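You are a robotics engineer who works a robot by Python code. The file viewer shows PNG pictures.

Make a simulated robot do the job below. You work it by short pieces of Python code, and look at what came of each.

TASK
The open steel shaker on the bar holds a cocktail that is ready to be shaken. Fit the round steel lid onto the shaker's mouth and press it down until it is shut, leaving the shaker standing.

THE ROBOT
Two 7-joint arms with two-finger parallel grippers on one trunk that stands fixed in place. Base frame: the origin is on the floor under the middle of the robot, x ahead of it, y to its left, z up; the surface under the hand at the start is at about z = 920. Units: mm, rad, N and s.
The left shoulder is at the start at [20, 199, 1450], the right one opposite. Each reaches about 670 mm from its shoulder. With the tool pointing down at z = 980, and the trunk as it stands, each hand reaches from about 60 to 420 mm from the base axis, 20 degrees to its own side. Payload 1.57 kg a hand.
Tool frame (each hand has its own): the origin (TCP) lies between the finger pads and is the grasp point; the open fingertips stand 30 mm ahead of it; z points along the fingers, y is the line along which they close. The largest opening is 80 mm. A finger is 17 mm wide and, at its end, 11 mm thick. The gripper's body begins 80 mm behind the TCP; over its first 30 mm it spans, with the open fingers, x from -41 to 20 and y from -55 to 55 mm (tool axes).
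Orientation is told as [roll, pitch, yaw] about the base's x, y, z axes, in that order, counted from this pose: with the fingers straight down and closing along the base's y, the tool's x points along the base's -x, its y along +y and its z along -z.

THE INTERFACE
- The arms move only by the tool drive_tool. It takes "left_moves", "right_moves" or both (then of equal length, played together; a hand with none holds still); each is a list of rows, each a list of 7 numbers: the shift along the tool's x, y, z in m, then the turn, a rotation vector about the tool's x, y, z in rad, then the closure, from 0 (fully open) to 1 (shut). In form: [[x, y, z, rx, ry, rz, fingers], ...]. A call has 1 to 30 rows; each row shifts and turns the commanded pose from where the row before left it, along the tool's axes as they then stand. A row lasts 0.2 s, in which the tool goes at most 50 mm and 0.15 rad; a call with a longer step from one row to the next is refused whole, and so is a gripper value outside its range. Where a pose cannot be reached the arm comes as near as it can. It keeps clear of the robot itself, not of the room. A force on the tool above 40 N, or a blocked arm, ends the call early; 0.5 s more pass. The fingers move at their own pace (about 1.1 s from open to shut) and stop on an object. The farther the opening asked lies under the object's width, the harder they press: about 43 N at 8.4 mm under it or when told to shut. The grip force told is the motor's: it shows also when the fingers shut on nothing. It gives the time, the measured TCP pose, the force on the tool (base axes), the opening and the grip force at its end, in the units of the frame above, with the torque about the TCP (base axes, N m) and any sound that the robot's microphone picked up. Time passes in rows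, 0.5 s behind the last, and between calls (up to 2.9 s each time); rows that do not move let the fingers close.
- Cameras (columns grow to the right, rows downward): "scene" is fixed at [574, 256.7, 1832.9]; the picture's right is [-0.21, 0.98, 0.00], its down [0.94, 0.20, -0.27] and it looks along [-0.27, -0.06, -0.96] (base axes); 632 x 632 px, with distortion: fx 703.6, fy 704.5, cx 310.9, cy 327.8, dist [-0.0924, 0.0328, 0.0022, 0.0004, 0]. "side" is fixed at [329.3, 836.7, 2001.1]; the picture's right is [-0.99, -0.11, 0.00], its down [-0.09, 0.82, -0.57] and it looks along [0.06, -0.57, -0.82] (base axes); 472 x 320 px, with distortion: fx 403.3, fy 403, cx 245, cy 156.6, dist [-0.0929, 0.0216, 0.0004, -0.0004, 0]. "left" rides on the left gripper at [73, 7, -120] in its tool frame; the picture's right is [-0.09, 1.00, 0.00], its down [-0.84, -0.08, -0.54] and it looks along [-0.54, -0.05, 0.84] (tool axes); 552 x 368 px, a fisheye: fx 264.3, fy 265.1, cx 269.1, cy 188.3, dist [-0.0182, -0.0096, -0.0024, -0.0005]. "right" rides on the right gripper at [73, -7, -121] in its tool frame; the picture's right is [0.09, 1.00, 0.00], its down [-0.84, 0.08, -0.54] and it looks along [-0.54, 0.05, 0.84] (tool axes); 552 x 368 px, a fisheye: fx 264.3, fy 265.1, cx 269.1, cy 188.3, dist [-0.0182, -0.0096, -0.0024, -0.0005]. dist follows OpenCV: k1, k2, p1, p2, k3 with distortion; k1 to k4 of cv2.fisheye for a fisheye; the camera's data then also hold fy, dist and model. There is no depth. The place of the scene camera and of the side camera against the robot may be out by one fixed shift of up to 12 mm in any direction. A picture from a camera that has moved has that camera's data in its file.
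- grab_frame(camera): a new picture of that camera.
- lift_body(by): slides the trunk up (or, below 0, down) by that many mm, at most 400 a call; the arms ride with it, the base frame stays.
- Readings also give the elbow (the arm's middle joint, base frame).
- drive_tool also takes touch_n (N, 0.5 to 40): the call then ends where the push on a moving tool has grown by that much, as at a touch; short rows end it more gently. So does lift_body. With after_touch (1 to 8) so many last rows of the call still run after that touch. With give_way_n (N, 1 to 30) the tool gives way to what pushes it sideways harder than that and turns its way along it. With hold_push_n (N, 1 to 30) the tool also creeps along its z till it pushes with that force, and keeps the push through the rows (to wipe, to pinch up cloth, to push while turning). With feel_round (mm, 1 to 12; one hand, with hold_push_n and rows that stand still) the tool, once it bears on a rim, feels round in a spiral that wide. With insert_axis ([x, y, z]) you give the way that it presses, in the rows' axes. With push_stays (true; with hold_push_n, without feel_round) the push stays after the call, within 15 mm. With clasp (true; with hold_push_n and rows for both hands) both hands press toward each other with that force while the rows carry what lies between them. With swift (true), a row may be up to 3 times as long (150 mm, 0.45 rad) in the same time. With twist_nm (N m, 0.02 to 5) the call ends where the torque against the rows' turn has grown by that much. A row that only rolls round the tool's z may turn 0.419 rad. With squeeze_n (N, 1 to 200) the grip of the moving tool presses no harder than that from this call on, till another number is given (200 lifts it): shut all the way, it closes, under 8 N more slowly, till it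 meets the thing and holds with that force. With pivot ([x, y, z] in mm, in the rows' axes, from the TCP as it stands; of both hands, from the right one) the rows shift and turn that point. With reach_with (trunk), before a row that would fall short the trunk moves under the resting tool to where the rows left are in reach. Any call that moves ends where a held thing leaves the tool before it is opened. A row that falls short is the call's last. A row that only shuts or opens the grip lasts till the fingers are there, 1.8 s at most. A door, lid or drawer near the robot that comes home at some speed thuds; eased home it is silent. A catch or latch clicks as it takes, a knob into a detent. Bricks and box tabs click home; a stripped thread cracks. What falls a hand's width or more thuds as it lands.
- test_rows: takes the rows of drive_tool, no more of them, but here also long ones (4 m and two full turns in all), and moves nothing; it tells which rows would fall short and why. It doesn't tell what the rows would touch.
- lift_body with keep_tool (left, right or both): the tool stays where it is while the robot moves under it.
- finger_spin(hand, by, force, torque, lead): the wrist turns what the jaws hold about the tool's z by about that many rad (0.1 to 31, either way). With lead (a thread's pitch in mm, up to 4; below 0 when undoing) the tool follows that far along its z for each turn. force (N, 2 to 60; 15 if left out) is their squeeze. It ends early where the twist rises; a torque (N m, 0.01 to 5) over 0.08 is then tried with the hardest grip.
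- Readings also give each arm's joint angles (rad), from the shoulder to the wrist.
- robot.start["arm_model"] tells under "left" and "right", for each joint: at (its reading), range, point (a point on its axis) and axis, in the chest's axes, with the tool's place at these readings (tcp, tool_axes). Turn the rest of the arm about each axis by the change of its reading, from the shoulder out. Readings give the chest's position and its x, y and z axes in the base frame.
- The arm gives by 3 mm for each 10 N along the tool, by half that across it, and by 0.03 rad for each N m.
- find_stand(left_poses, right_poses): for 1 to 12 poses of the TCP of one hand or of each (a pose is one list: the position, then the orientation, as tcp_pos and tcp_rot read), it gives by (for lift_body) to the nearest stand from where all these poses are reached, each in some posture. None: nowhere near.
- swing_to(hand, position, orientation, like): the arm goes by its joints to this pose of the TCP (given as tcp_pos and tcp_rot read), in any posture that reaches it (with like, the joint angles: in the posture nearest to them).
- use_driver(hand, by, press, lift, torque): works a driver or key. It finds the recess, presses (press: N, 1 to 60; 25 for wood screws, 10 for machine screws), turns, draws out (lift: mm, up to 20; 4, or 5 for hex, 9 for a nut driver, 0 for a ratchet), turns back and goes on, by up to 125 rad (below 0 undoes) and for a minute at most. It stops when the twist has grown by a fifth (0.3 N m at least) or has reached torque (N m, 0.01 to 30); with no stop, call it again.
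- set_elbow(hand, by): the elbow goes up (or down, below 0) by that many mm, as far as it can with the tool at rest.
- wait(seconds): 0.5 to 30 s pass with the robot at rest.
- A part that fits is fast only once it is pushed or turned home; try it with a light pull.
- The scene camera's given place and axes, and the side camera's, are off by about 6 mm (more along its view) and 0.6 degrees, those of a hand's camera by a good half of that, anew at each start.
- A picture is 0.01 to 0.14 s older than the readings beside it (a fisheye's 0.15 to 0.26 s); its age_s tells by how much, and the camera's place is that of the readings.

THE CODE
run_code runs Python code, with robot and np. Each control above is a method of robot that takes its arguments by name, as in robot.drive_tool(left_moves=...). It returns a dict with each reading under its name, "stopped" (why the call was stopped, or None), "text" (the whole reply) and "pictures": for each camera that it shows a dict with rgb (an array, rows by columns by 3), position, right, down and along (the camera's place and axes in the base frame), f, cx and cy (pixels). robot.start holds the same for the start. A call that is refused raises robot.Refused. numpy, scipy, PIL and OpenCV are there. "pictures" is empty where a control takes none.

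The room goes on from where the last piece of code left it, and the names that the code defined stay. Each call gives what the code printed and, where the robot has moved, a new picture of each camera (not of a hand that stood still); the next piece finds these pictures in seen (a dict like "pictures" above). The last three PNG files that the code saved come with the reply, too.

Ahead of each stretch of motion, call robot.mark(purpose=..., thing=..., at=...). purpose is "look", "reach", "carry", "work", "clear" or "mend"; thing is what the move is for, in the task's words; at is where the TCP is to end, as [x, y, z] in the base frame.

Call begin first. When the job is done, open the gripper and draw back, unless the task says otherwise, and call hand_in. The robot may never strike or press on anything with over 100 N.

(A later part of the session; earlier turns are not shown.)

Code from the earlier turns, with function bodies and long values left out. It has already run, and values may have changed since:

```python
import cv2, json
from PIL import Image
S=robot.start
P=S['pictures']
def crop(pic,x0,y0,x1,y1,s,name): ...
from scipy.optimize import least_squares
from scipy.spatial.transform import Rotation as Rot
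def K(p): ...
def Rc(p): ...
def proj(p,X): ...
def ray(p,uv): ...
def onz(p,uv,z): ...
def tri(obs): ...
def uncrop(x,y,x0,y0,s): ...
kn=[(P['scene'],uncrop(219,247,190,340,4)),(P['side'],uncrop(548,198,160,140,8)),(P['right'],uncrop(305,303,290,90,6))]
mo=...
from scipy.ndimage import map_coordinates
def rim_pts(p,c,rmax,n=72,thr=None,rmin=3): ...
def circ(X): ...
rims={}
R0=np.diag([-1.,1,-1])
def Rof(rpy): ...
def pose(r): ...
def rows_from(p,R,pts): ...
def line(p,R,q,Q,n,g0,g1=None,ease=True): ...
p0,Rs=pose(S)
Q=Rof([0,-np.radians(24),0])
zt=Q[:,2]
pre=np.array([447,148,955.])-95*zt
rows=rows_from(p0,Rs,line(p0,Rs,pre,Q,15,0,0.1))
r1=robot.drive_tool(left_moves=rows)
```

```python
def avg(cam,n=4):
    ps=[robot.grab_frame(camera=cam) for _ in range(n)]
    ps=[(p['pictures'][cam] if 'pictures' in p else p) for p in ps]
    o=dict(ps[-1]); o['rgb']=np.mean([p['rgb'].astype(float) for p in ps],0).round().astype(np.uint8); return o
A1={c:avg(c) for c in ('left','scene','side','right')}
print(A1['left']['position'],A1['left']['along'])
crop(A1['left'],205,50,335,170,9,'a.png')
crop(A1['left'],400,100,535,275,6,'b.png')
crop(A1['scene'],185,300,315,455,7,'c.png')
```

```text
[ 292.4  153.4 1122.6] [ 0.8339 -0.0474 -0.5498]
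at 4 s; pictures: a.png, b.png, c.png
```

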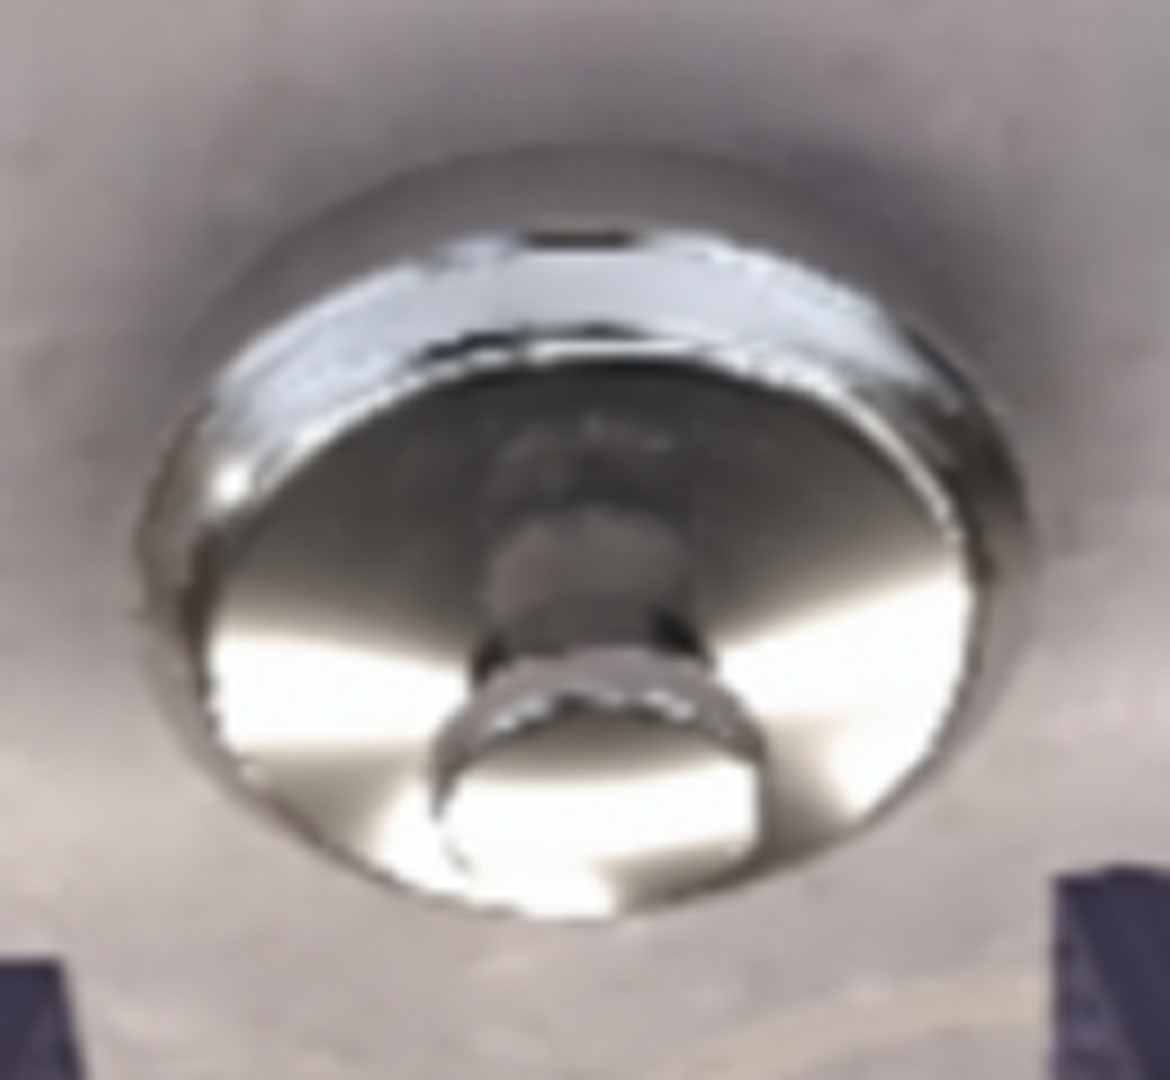

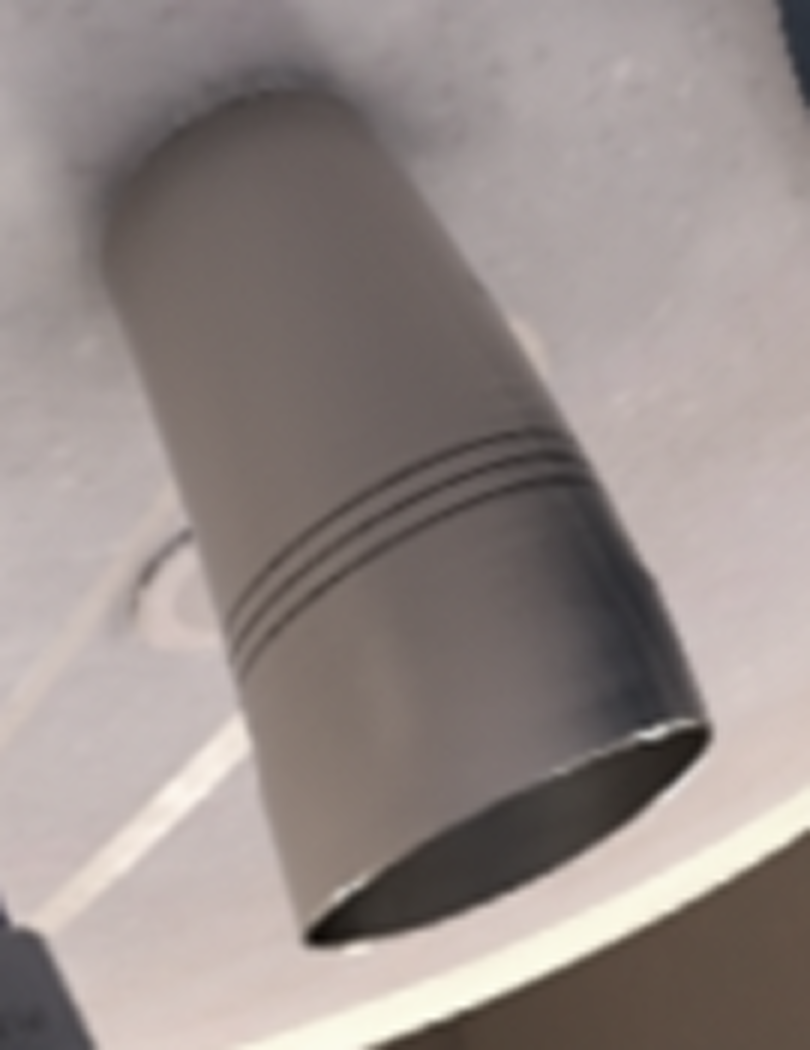

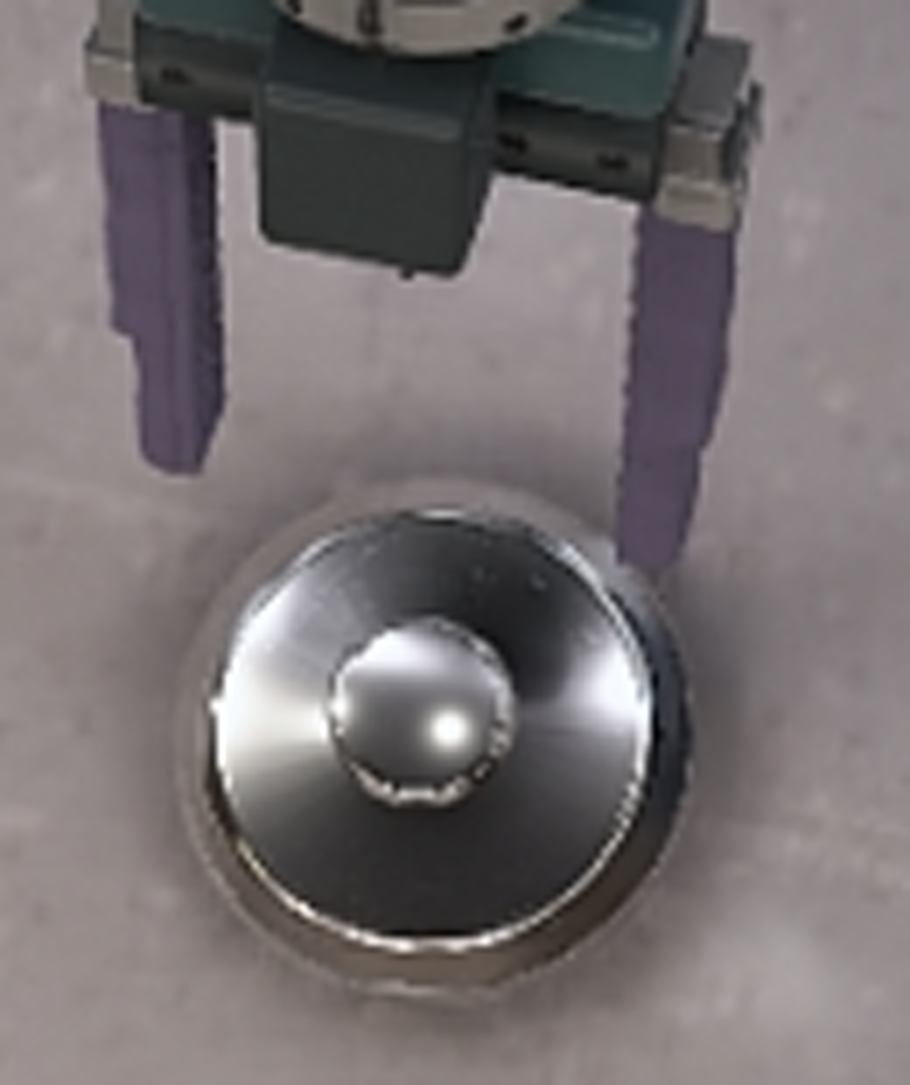

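```python
def U(l,x0,y0,s): return np.array([uncrop(x,y,x0,y0,s) for x,y in l])
L1=A1['left']
obs=[] # cam name, pic, circle name, pts
for n in rims: obs.append((n,P[n],'rim_in',rims[n][::3]))
obs.append(('left',L1,'rim_in',U([(307,938),(345,897),(420,845),(500,802),(580,764),(655,738),(708,729),(690,765),(630,817),(550,868),(470,910),(400,935),(350,945)],400,100,6)))
obs.append(('left',L1,'sbase',U([(106,225),(135,172),(185,127),(240,98),(290,89),(335,97)],400,100,6)))
obs.append(('left',P['left'],'sbase',U([(800,250),(835,219),(880,210),(930,219),(970,250)],140,135,7)))
obs.append(('right',P['right'],'sbase',U([(683,450),(700,405),(735,378),(775,370),(805,378)],290,90,6)))
obs.append(('scene',P['scene'],'sbase',U([(98,560),(108,640),(150,725),(215,783)],365,415,9)))
obs.append(('left',L1,'sh',U([(215,690),(212,600),(250,495),(305,440),(400,385),(500,353),(600,348),(700,360),(800,390),(880,440),(945,520),(972,600),(955,710),(245,765)],205,50,9)))
obs.append(('scene',P['scene'],'sh',U([(480,133),(660,187),(745,290),(775,420),(745,560),(660,685),(530,745),(420,748),(290,703),(200,615),(160,440),(200,290),(300,180)],200,360,10)))
obs.append(('right',P['right'],'sh',U([(172,300),(180,225),(240,180),(300,160),(360,180),(398,235),(398,292),(245,384),(205,360)],290,90,6)))
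obs.append(('left',L1,'lbase',U([(230,335),(300,245),(400,182),(500,152),(600,143),(700,160),(800,203),(880,265)],205,50,9)))
obs.append(('left',L1,'sk',U([(220,385),(300,320),(400,262),(490,236),(580,228),(700,233),(800,272),(880,315),(970,390),(1030,520),(142,545),(165,460)],205,50,9)))
obs.append(('scene',P['scene'],'sk',U([(100,470),(130,590),(200,700),(290,775),(420,812),(600,790),(720,720),(800,610),(838,470),(810,310),(720,175),(600,103),(470,84),(300,125),(150,280)],200,360,10)))
obs.append(('left',L1,'kt',U([(445,810),(470,745),(510,712),(545,698),(620,697),(680,705),(735,750),(757,800),(745,850),(460,865)],205,50,9)))
obs.append(('scene',P['scene'],'kt',U([(325,410),(360,325),(450,288),(535,320),(572,400),(565,460),(500,525),(440,535),(380,515)],200,360,10)))
obs.append(('right',P['right'],'kt',U([(263,297),(280,270),(325,262),(350,300),(340,330),(305,343)],290,90,6)))
# finger tip corners (inner face): side sign, x sign
fobs=[('left',P['left'],S,-1,1,uncrop(456,157,140,135,7)),('left',P['left'],S,-1,-1,uncrop(491,298,140,135,7)),
      ('left',L1,r1,-1,1,uncrop(62,960,205,50,9)),('left',L1,r1,1,1,uncrop(1055,878,205,50,9)),
      ('scene',A1['scene'],r1,-1,-1,uncrop(200,474,185,300,7)),('scene',A1['scene'],r1,-1,1,uncrop(228,400,185,300,7)),('scene',A1['scene'],r1,1,-1,uncrop(616,560,185,300,7))]
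cams=['left','right','scene','side']
def corr(p,c):
    o=dict(p); R=Rc(p); o['position']=p['position']+c[:3]@R
    R2=Rot.from_rotvec(c[3:]).as_matrix()@R; o['right'],o['down'],o['along']=R2; return o
init=dict(sx=495,sy=364,lx=447,ly=148,zt=920,rim_in_r=43.5,rim_in_z=1070,sbase_r=35,sh_r=39,sh_z=940,lbase_r=47,sk_r=47,sk_z=932,kt_r=15,kt_z=968,fx=0,fw=8,fz=30)
names=list(init)
def circle(g,n):
    c=(g['sx'],g['sy']) if n in('rim_in','sbase') else (g['lx'],g['ly'])
    return np.array([*c,g.get(n+'_z',g['zt'])]),g[n+'_r']
TH=np.linspace(0,2*np.pi,181)
def cres(p,c,r,pts,R=np.eye(3)):
    u=proj(p,c+r*np.c_[np.cos(TH),np.sin(TH),0*TH]@R.T)
    a=u[:-1];d=u[1:]-a;L=np.linalg.norm(d,axis=1);d=d/L[:,None]
    v=pts[:,None]-a[None]; t=np.clip((v*d).sum(2),0,L); e=v-t[...,None]*d
    D=np.linalg.norm(e,axis=2); i=D.argmin(1); k=np.arange(len(pts))
    return D[k,i]*np.sign(e[k,i,0]*d[i,1]-e[k,i,1]*d[i,0])
def unpack(x): return dict(zip(names,x[24:])),{n:x[6*i:6*i+6] for i,n in enumerate(cams)}
def res(x,show=False):
    g,C=unpack(x); out=[]
    for n,p,cn,pts in obs:
        e=cres(corr(p,C[n]),*circle(g,cn),pts); out+=list(e/.6)
        if show: print(n,cn,round(e.mean(),2),round(e.std(),2))
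    for n,p,r,sy,sx,uv in fobs:
        t,R=pose(r); X=t+R@[g['fx']+sx*g['fw'],sy*r['left_finger_gap']/2,g['fz']]
        e=proj(corr(p,C[n]),X)[0]-uv; out+=list(e/.6)
        if show: print(n,'finger',e.round(1))
    for n in cams:
        s=(2,.004) if n in('left','right') else (7,.007)
        out+=list(C[n][:3]/s[0])+list(C[n][3:]/s[1])
    out+=[g['fx']/.5,(g['fw']-8)/1,(g['fz']-30)/.5,(g['zt']-920)/8,(g['lbase_r']-g['sk_r'])/.7]
    return np.array(out)
sol=least_squares(res,np.r_[np.zeros(24),list(init.values())],x_scale=np.r_[[1,1,1,.002,.002,.002]*4,np.ones(len(init))],loss='soft_l1')
res(sol.x,True); G,C=unpack(sol.x)
sd=np.sqrt(np.diag(np.linalg.inv(sol.jac.T@sol.jac)))[24:]
print({k:(round(float(v),1),round(float(s),1)) for (k,v),s in zip(G.items(),sd)}); print({k:v.round(4) for k,v in C.items()})
pc=corr(L1,C['left'])
for nm,uv,r in [('stem base',(590,507),11.5),('head under',(595,645),16)]:
    d=ray(pc,uncrop(*uv,205,50,9))[0]; t=(G['lx']-r-pc['position'][0])/d[0]; print(nm,pc['position']+t*d)
print(onz(pc,U([(478,610),(700,590)],205,50,9),948),onz(pc,U([(430,775),(768,765)],205,50,9),G['kt_z']-3))
```

```text
scene rim_in -0.14 0.52
side rim_in 0.02 0.23
right rim_in 0.23 0.63
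left rim_in 0.09 0.28
left rim_in 0.32 0.36
left sbase 0.12 0.16
left sbase 0.07 0.33
right sbase 0.36 0.27
scene sbase -0.4 0.18
left sh 0.18 0.36
scene sh -0.2 0.37
right sh -0.16 0.59
left lbase 0.14 1.36
left sk 0.05 0.44
scene sk -0.08 0.31
left kt 0.04 0.36
scene kt -0.19 0.25
right kt 0.39 0.36
left finger [2.1 2.3]
left finger [1.3 0.6]
left finger [ 0.1 -0.8]
left finger [-2.4 -1. ]
scene finger [ 0.2 -0.6]
scene finger [-0.5  0.4]
scene finger [-0.4 -0.8]
{'sx': (497.1, 0.9), 'sy': (364.8, 0.9), 'lx': (449.1, 0.8), 'ly': (150.6, 0.5), 'zt': (923.8, 1.3), 'rim_in_r': (43.4, 0.2), 'rim_in_z': (1070.0, 1.2), 'sbase_r': (35.9, 0.6), 'sh_r': (39.3, 0.2), 'sh_z': (945.1, 1.0), 'lbase_r': (47.1, 0.6), 'sk_r': (47.0, 0.2), 'sk_z': (937.6, 1.2), 'kt_r': (15.2, 0.2), 'kt_z': (966.5, 1.0), 'fx': (-0.0, 0.5), 'fw': (7.3, 0.4), 'fz': (29.9, 0.5)}
{'left': array([ 2.2939e+00, -2.8836e+00, -8.2099e+00,  1.6000e-03, -3.0000e-04,
        0.0000e+00]), 'right': array([ 1.0458e+00,  1.2504e+00,  6.9905e+00,  2.8000e-03, -2.4000e-03,
        0.0000e+00]), 'scene': array([ 3.7137e+00,  9.6601e+00,  4.8846e+00, -2.9000e-03, -0.0000e+00,
        7.0000e-04]), 'side': array([ 2.4827e+00, -1.6333e+00, -6.1000e-01, -2.8000e-03, -3.5000e-03,
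        6.0000e-04])}
stem base [437.63555011 151.93856025 934.70987867]
head under [433.13555011 151.69274751 960.76121511]
[[438.68163929 140.30819716 948.        ]
 [438.53302148 162.09908259 948.        ]] [[445.58177781 134.75728811 963.46414484]
 [448.05229371 167.12066278 963.46414484]]
at 4 s; pictures: none, as the robot has not moved
```

```python
def enh(pic,x0,y0,x1,y1,s,name,lo=40,hi=180,flip=False):
    im=cv2.resize(pic['rgb'][y0:y1,x0:x1].astype(np.float32),None,fx=s,fy=s,interpolation=cv2.INTER_CUBIC)
    im=(np.clip((im-lo)/(hi-lo),0,1)*255).astype(np.uint8); Image.fromarray(im[::-1,::-1] if flip else im).save(name); return im
enh(L1,205,50,335,170,9,'a.png',60,170)
enh(A1['side'],205,145,255,195,16,'b.png',30,200)
crop(L1,160,130,390,300,5,'c.png')
for p,r in((P['left'],S),(L1,r1),(r1['pictures'].get('left',L1),r1)):
    t,R=pose(r); print(R.T@(p['position']-t),(Rc(p)@R).round(4))
g=robot.grab_frame(camera='left'); print(g.keys(), g.get('text'))
```

```text
[  74.72116268    6.07887158 -121.13147885] [[-9.240e-02  9.958e-01  1.000e-04]
 [-8.360e-01 -7.730e-02 -5.434e-01]
 [-5.410e-01 -5.030e-02  8.395e-01]]
[  71.76182032    6.34287249 -120.36489984] [[-9.270e-02  9.958e-01 -6.000e-04]
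 [-8.362e-01 -7.810e-02 -5.428e-01]
 [-5.405e-01 -4.990e-02  8.398e-01]]
[  71.76182032    6.34287249 -120.36489984] [[-9.270e-02  9.958e-01 -6.000e-04]
 [-8.362e-01 -7.810e-02 -5.428e-01]
 [-5.405e-01 -4.990e-02  8.398e-01]]
dict_keys(['stopped', 'text', 'taken', 'pictures']) taken
at 4 s; pictures: a.png, b.png, c.png
```

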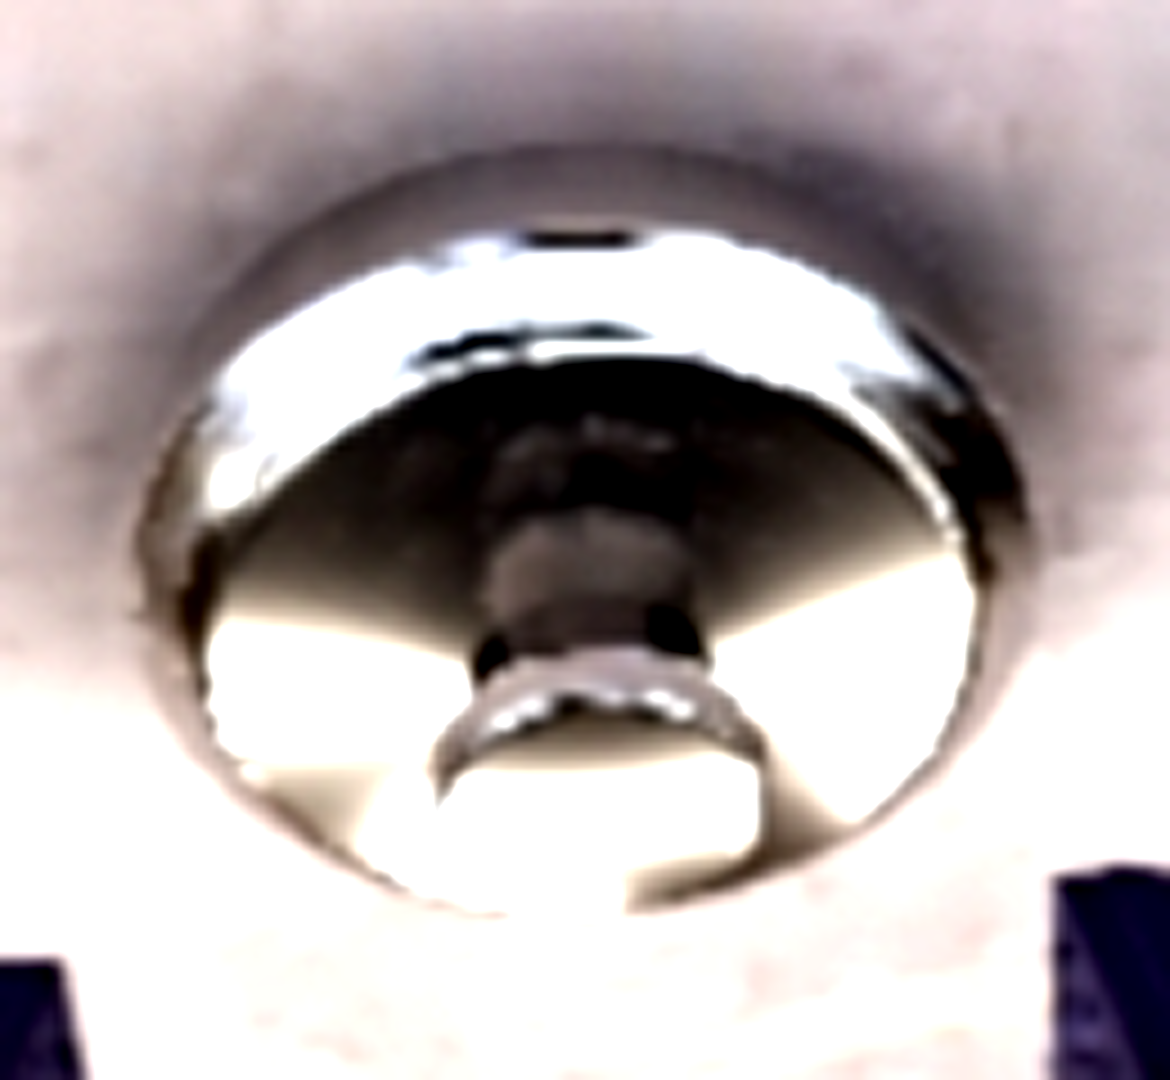

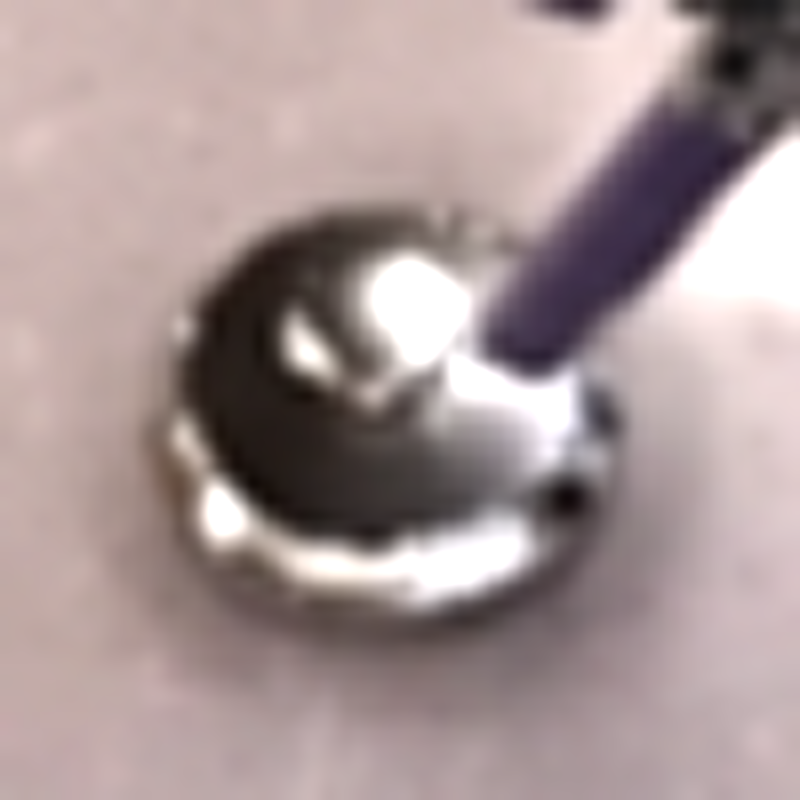

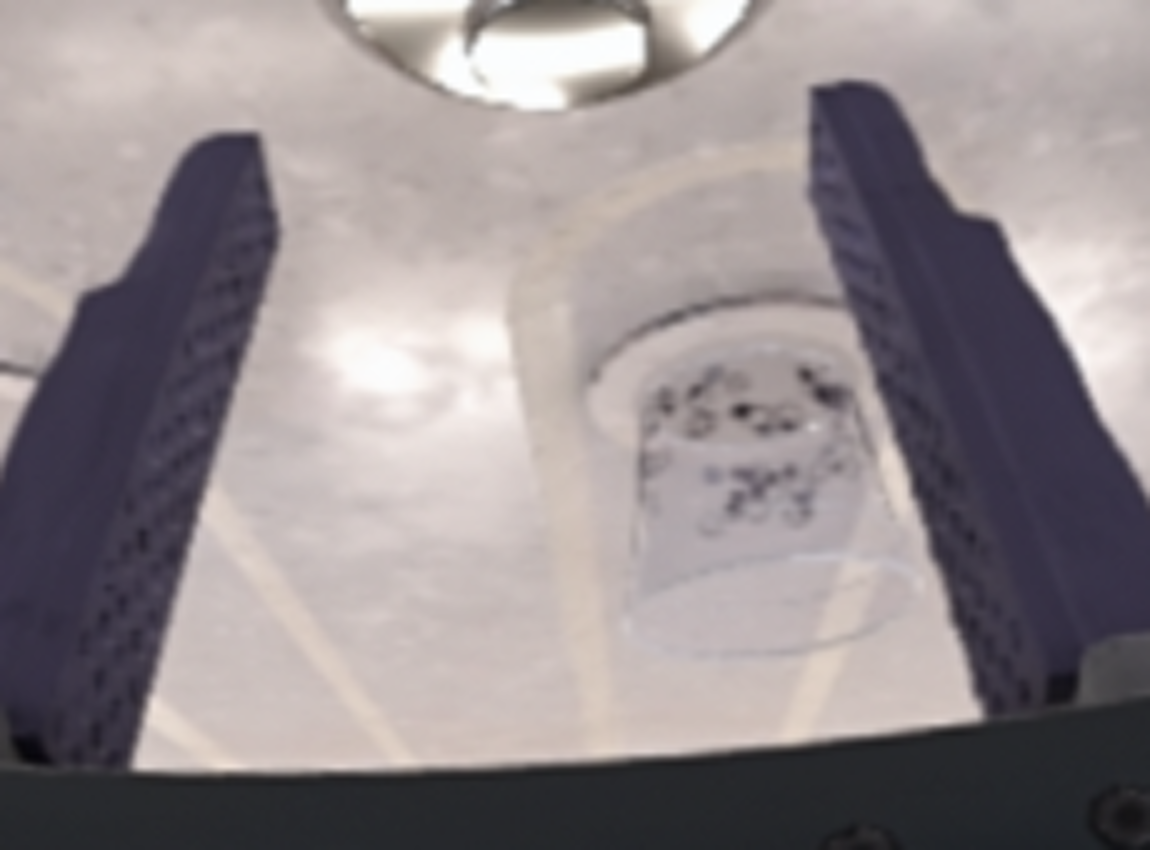

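```python
MNT=np.array([73.2,6.8,-120.3]); MR=Rot.from_matrix((Rc(P['left'])@pose(S)[1]+Rc(L1)@pose(r1)[1])/2).as_matrix()
def cpose(p):
    R=Rot.from_matrix(Rc(p).T@MR).as_matrix(); return p['position']-R@MNT,R
fobs=[('left',P['left'],P['left'],80,-1,1,uncrop(456,157,140,135,7)),('left',P['left'],P['left'],80,-1,-1,uncrop(491,298,140,135,7)),
      ('left',L1,L1,71.1,-1,1,uncrop(62,960,205,50,9)),('left',L1,L1,71.1,1,1,uncrop(1055,878,205,50,9)),
      ('left',L1,L1,71.1,-1,-1,uncrop(282,234,160,130,5)),('left',L1,L1,71.1,1,-1,uncrop(809,192,160,130,5)),
      ('scene',A1['scene'],L1,71.1,-1,-1,uncrop(200,474,185,300,7)),('scene',A1['scene'],L1,71.1,-1,1,uncrop(228,400,185,300,7)),('scene',A1['scene'],L1,71.1,1,-1,uncrop(616,560,185,300,7))]
init['fg']=0; names=list(init)
def res(x,show=False):
    g,C=unpack(x); out=[]
    for n,p,cn,pts in obs:
        e=cres(corr(p,C[n]),*circle(g,cn),pts); out+=list(e/.6*min(1,np.sqrt(10/len(e))))
        if show: print(n,cn,round(e.mean(),2),round(e.std(),2))
    for n,p,lp,gap,sy,sx,uv in fobs:
        t,R=cpose(lp); X=t+R@[g['fx']+sx*g['fw'],sy*(gap/2+g['fg']),g['fz']]
        e=proj(corr(p,C[n]),X)[0]-uv; out+=list(e/.6)
        if show: print(n,'finger',e.round(1))
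    for n in cams:
        s=(np.array([2.5,2.5,4]),.005) if n in('left','right') else (7,.008)
        out+=list(C[n][:3]/s[0])+list(C[n][3:]/s[1])
    out+=[g['fx']/.5,(g['fw']-8)/1,(g['fz']-30)/.5,(g['zt']-920)/8,g['fg']/.7]
    return np.array(out)
def solve(x0=None):
    global sol,G,C
    sc=np.r_[[1,1,1,.002,.002,.002]*4,np.ones(len(init))]
    x0=np.r_[np.zeros(24),list(init.values())] if x0 is None else x0
    def jac(x):
        f=res(x); return np.array([(res(x+np.eye(len(x))[i]*sc[i]*.02)-f)/(sc[i]*.02) for i in range(len(x))]).T
    sol=least_squares(res,x0,jac=jac,x_scale=sc,max_nfev=25)
    res(sol.x,True); G,C=unpack(sol.x)
    sd=np.sqrt(np.diag(np.linalg.inv(sol.jac.T@sol.jac)))[24:]
    print({k:(round(float(v),1),round(float(s),1)) for (k,v),s in zip(G.items(),sd)}); print({k:v.round(4).tolist() for k,v in C.items()})
np.set_printoptions(suppress=True,precision=3)
solve()
print(cpose(L1))
```

```text
scene rim_in -0.25 0.53
side rim_in 0.05 0.24
right rim_in 0.29 0.62
left rim_in 0.12 0.28
left rim_in 0.33 0.38
left sbase 0.23 0.08
left sbase 0.0 0.29
right sbase 0.4 0.25
scene sbase -0.51 0.18
left sh 0.23 0.36
scene sh -0.25 0.39
right sh -0.07 0.51
left lbase -0.03 1.19
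left sk 0.09 0.45
scene sk -0.14 0.32
left kt 0.03 0.36
scene kt -0.23 0.27
right kt 0.39 0.27
left finger [ 0.4 -0.2]
left finger [ 0.  -0.1]
left finger [ 0. -0.]
left finger [-0.3 -0.1]
left finger [-0.1  0.1]
left finger [-0.   0.2]
scene finger [ 0.1 -0.1]
scene finger [-0.3  0.2]
scene finger [ 0.4 -0. ]
{'sx': (498.0, 0.9), 'sy': (364.5, 0.9), 'lx': (449.8, 0.7), 'ly': (149.6, 0.3), 'zt': (921.7, 1.1), 'rim_in_r': (43.5, 0.2), 'rim_in_z': (1069.2, 0.9), 'sbase_r': (35.3, 0.5), 'sh_r': (39.4, 0.2), 'sh_z': (944.8, 0.8), 'lbase_r': (46.1, 0.6), 'sk_r': (47.0, 0.2), 'sk_z': (937.2, 1.0), 'kt_r': (15.2, 0.2), 'kt_z': (966.1, 0.7), 'fx': (0.0, 0.5), 'fw': (7.8, 0.2), 'fz': (29.8, 0.5), 'fg': (0.6, 0.2)}
{'left': [1.0611, -2.7612, -7.3699, 0.0017, -0.0017, 0.0021], 'right': [1.2327, 2.2433, 7.7514, 0.0021, -0.0008, 0.0007], 'scene': [0.4475, 11.7231, 2.0359, -0.0051, -0.0027, 0.0023], 'side': [2.1993, -1.5754, -0.4983, -0.0029, -0.003, 0.0004]}
(array([ 407.966,  146.976, 1042.102]), array([[-0.915, -0.003,  0.404],
       [-0.003,  1.   ,  0.002],
       [-0.404,  0.   , -0.915]]))
at 4 s; pictures: none, as the robot has not moved
```

```python
p,R=cpose(L1)
tg=np.array([449.8,149.6,963.5])-19.5*R[:,2]
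robot.mark(purpose='reach',thing='round steel lid',at=[float(x) for x in tg])
r2=robot.drive_tool(left_moves=rows_from(p,R,line(p,R,tg,R,8,0.1,0.42))); print(tg); print(r2['text'])
A2={c:avg(c) for c in ('left','scene')}
print(cpose(A2['left']))
crop(A2['left'],190,80,360,230,7,'a.png')
crop(A2['scene'],190,330,310,455,8,'b.png')
```

```text
[441.925 149.569 981.339]
clock: 5.6
left_tcp_pos: [442.1, 148.7, 980.5]
left_tcp_rot: [0.0, -0.415, 0.004]
left_ft_force: [-0.2, 0.8, 0.0]
left_moment: [0.0, -0.01, -0.03]
left_finger_gap: 45.9
left_finger_force: 0.1
left_joint angles: [0.651, 0.241, -0.983, 0.883, 0.436, -0.867, 0.674]
left_elbow: [177.3, 231.9, 1267.8]
right_tcp_pos: [347.4, 5.5, 1297.0]
right_tcp_rot: [0.0, -0.003, -0.001]
right_ft_force: [-0.8, 0.4, -0.1]
right_moment: [-0.03, -0.02, 0.0]
right_finger_gap: 79.9
right_finger_force: 0.1
right_joint angles: [1.396, 0.005, -1.066, 1.354, 1.264, -2.012, 1.234]
right_elbow: [257.8, -175.3, 1420.7]
left joints allow a turn about the tool's z of: [4.363, -2.967]
trunk travel left (down, up): [-825.0, 415.0]
chest position: [-0.7, -1.1, 1449.7]
chest axes: [[1.0, 0.0, 0.0], [0.0, 1.0, -0.0001], [0.0, 0.0001, 1.0]]
(array([441.435, 148.56 , 980.825]), array([[-0.915, -0.003,  0.402],
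       [-0.003,  1.   ,  0.   ],
       [-0.402, -0.001, -0.915]]))
at 6 s; pictures: scene, left, side, a.png, b.png
```

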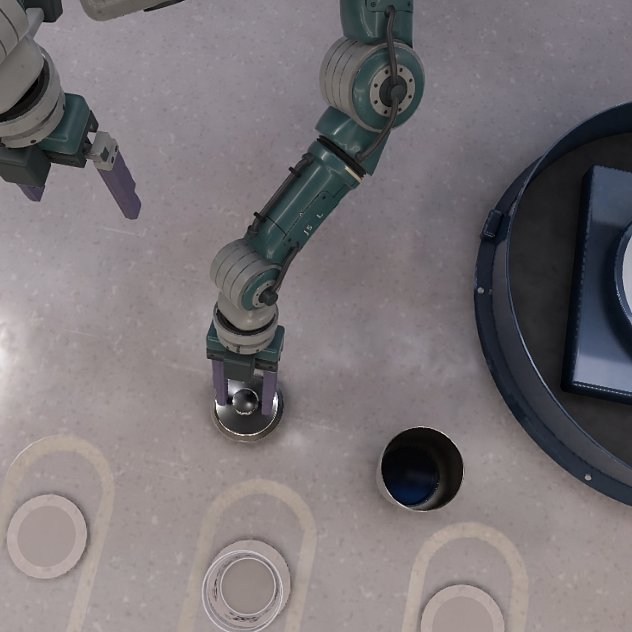

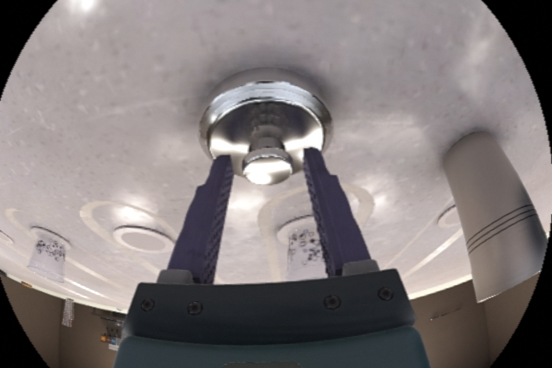

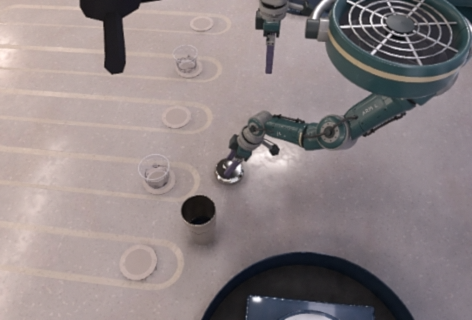

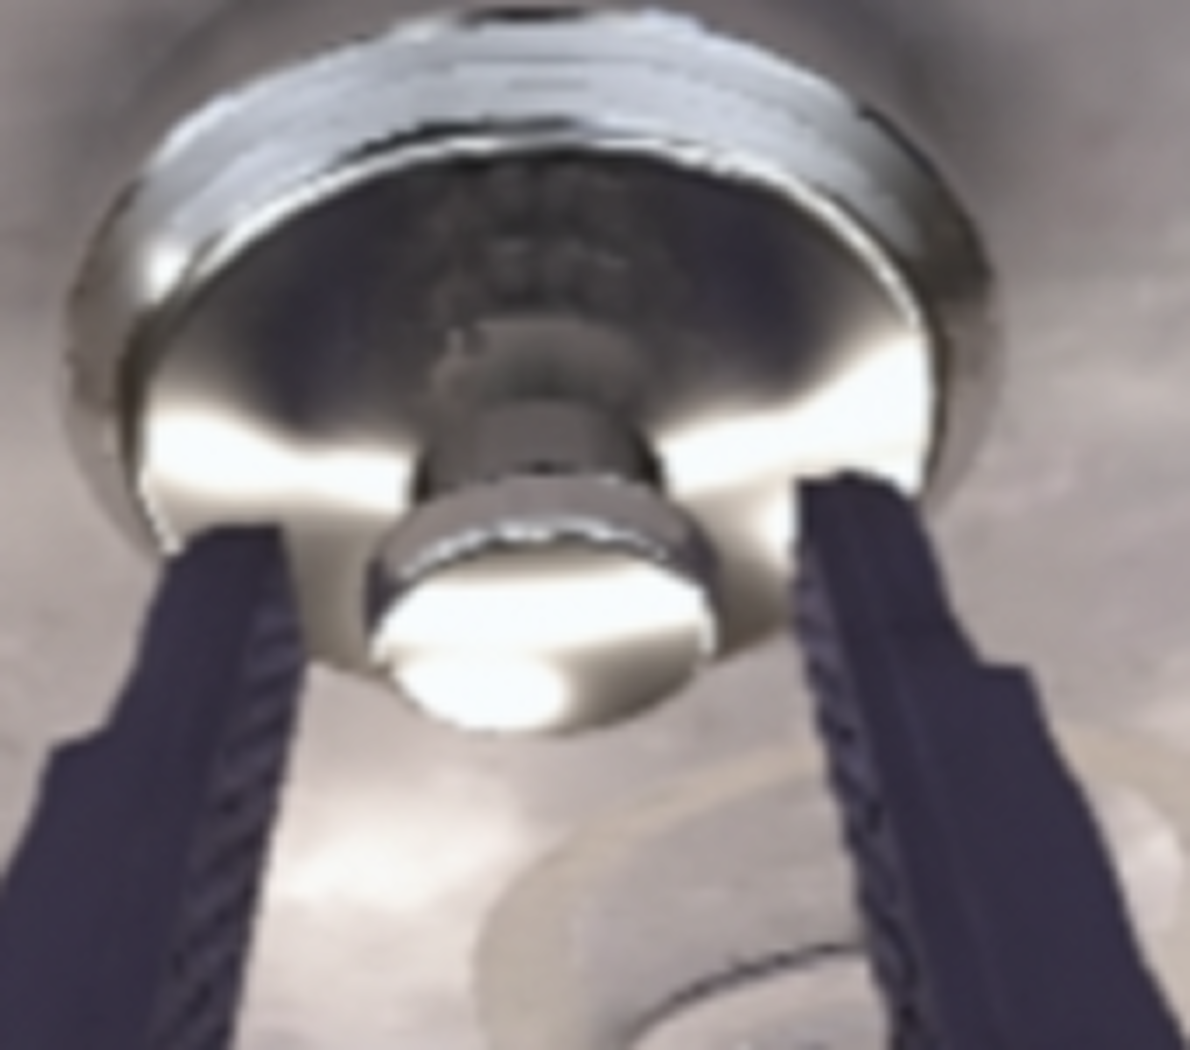

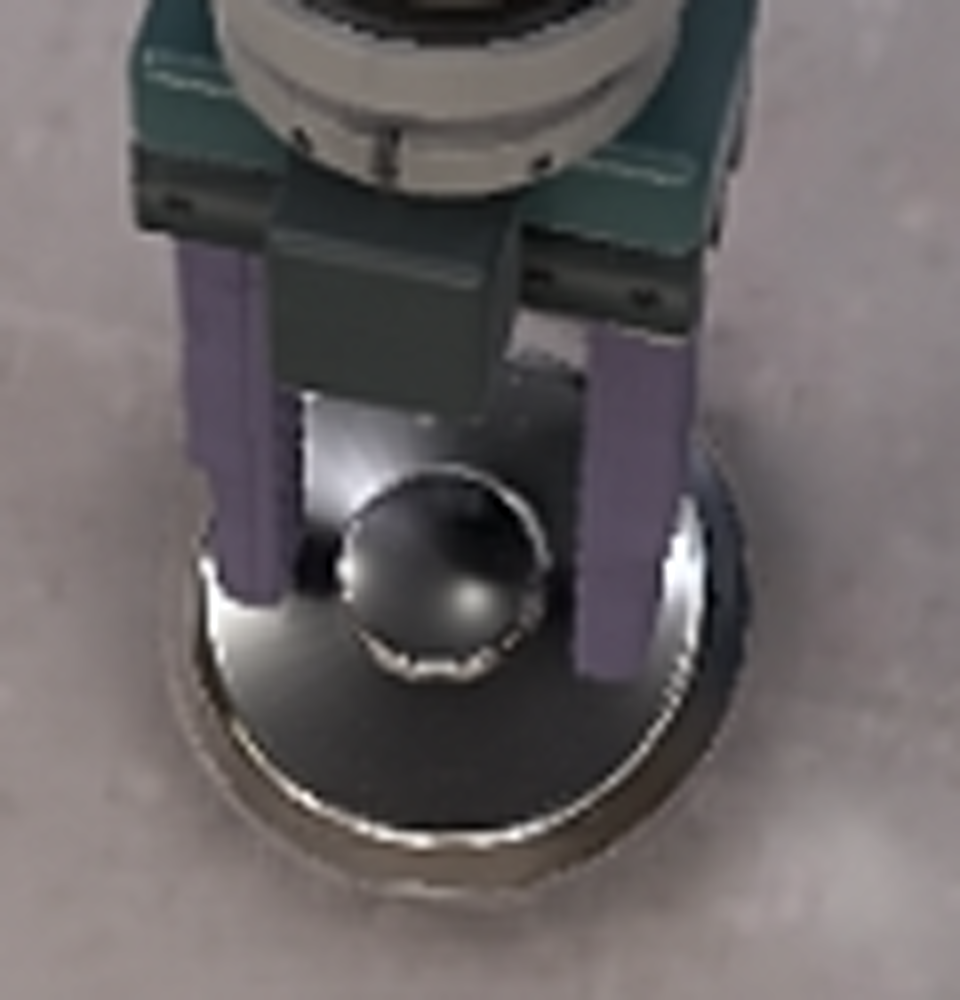

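```python
r3=robot.drive_tool(left_moves=[[0,0,0,0,0,0,1.0]]); print(r3['text'])
A3={c:avg(c) for c in ('left','scene')}
print(cpose(A3['left']))
crop(A2['left'],185,55,350,205,7,'a.png')
crop(A3['left'],185,55,350,205,7,'b.png')
crop(A3['scene'],190,330,310,455,8,'c.png')
```

```text
clock: 6.6
left_tcp_pos: [442.3, 148.8, 980.8]
left_tcp_rot: [0.002, -0.416, 0.003]
left_ft_force: [0.6, 1.0, -1.0]
left_mean force: [0.05, 0.18, -0.04]
left_moment: [0.0, 0.02, -0.02]
left_finger_gap: 28.6
left_finger_force: 43.2
left_joint angles: [0.651, 0.243, -0.983, 0.885, 0.436, -0.867, 0.674]
left_elbow: [177.3, 231.9, 1267.8]
right_tcp_pos: [347.5, 5.5, 1297.0]
right_tcp_rot: [0.0, -0.003, -0.001]
right_ft_force: [-0.5, 0.4, 0.0]
right_mean force: [-0.35, -0.15, -0.05]
right_moment: [0.01, 0.0, 0.0]
right_finger_gap: 79.9
right_finger_force: 0.0
right_joint angles: [1.396, 0.005, -1.066, 1.354, 1.264, -2.012, 1.234]
right_elbow: [257.8, -175.3, 1420.7]
left joints allow a turn about the tool's z of: [4.363, -2.967]
trunk travel left (down, up): [-825.0, 415.0]
chest position: [-0.7, -1.1, 1449.7]
chest axes: [[1.0, 0.0, 0.0], [0.0, 1.0, 0.0001], [0.0, -0.0001, 1.0]]
(array([441.592, 148.718, 981.202]), array([[-0.915, -0.003,  0.403],
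       [-0.003,  1.   ,  0.001],
       [-0.403, -0.   , -0.915]]))
at 7 s; pictures: scene, left, side, a.png, b.png, c.png
```

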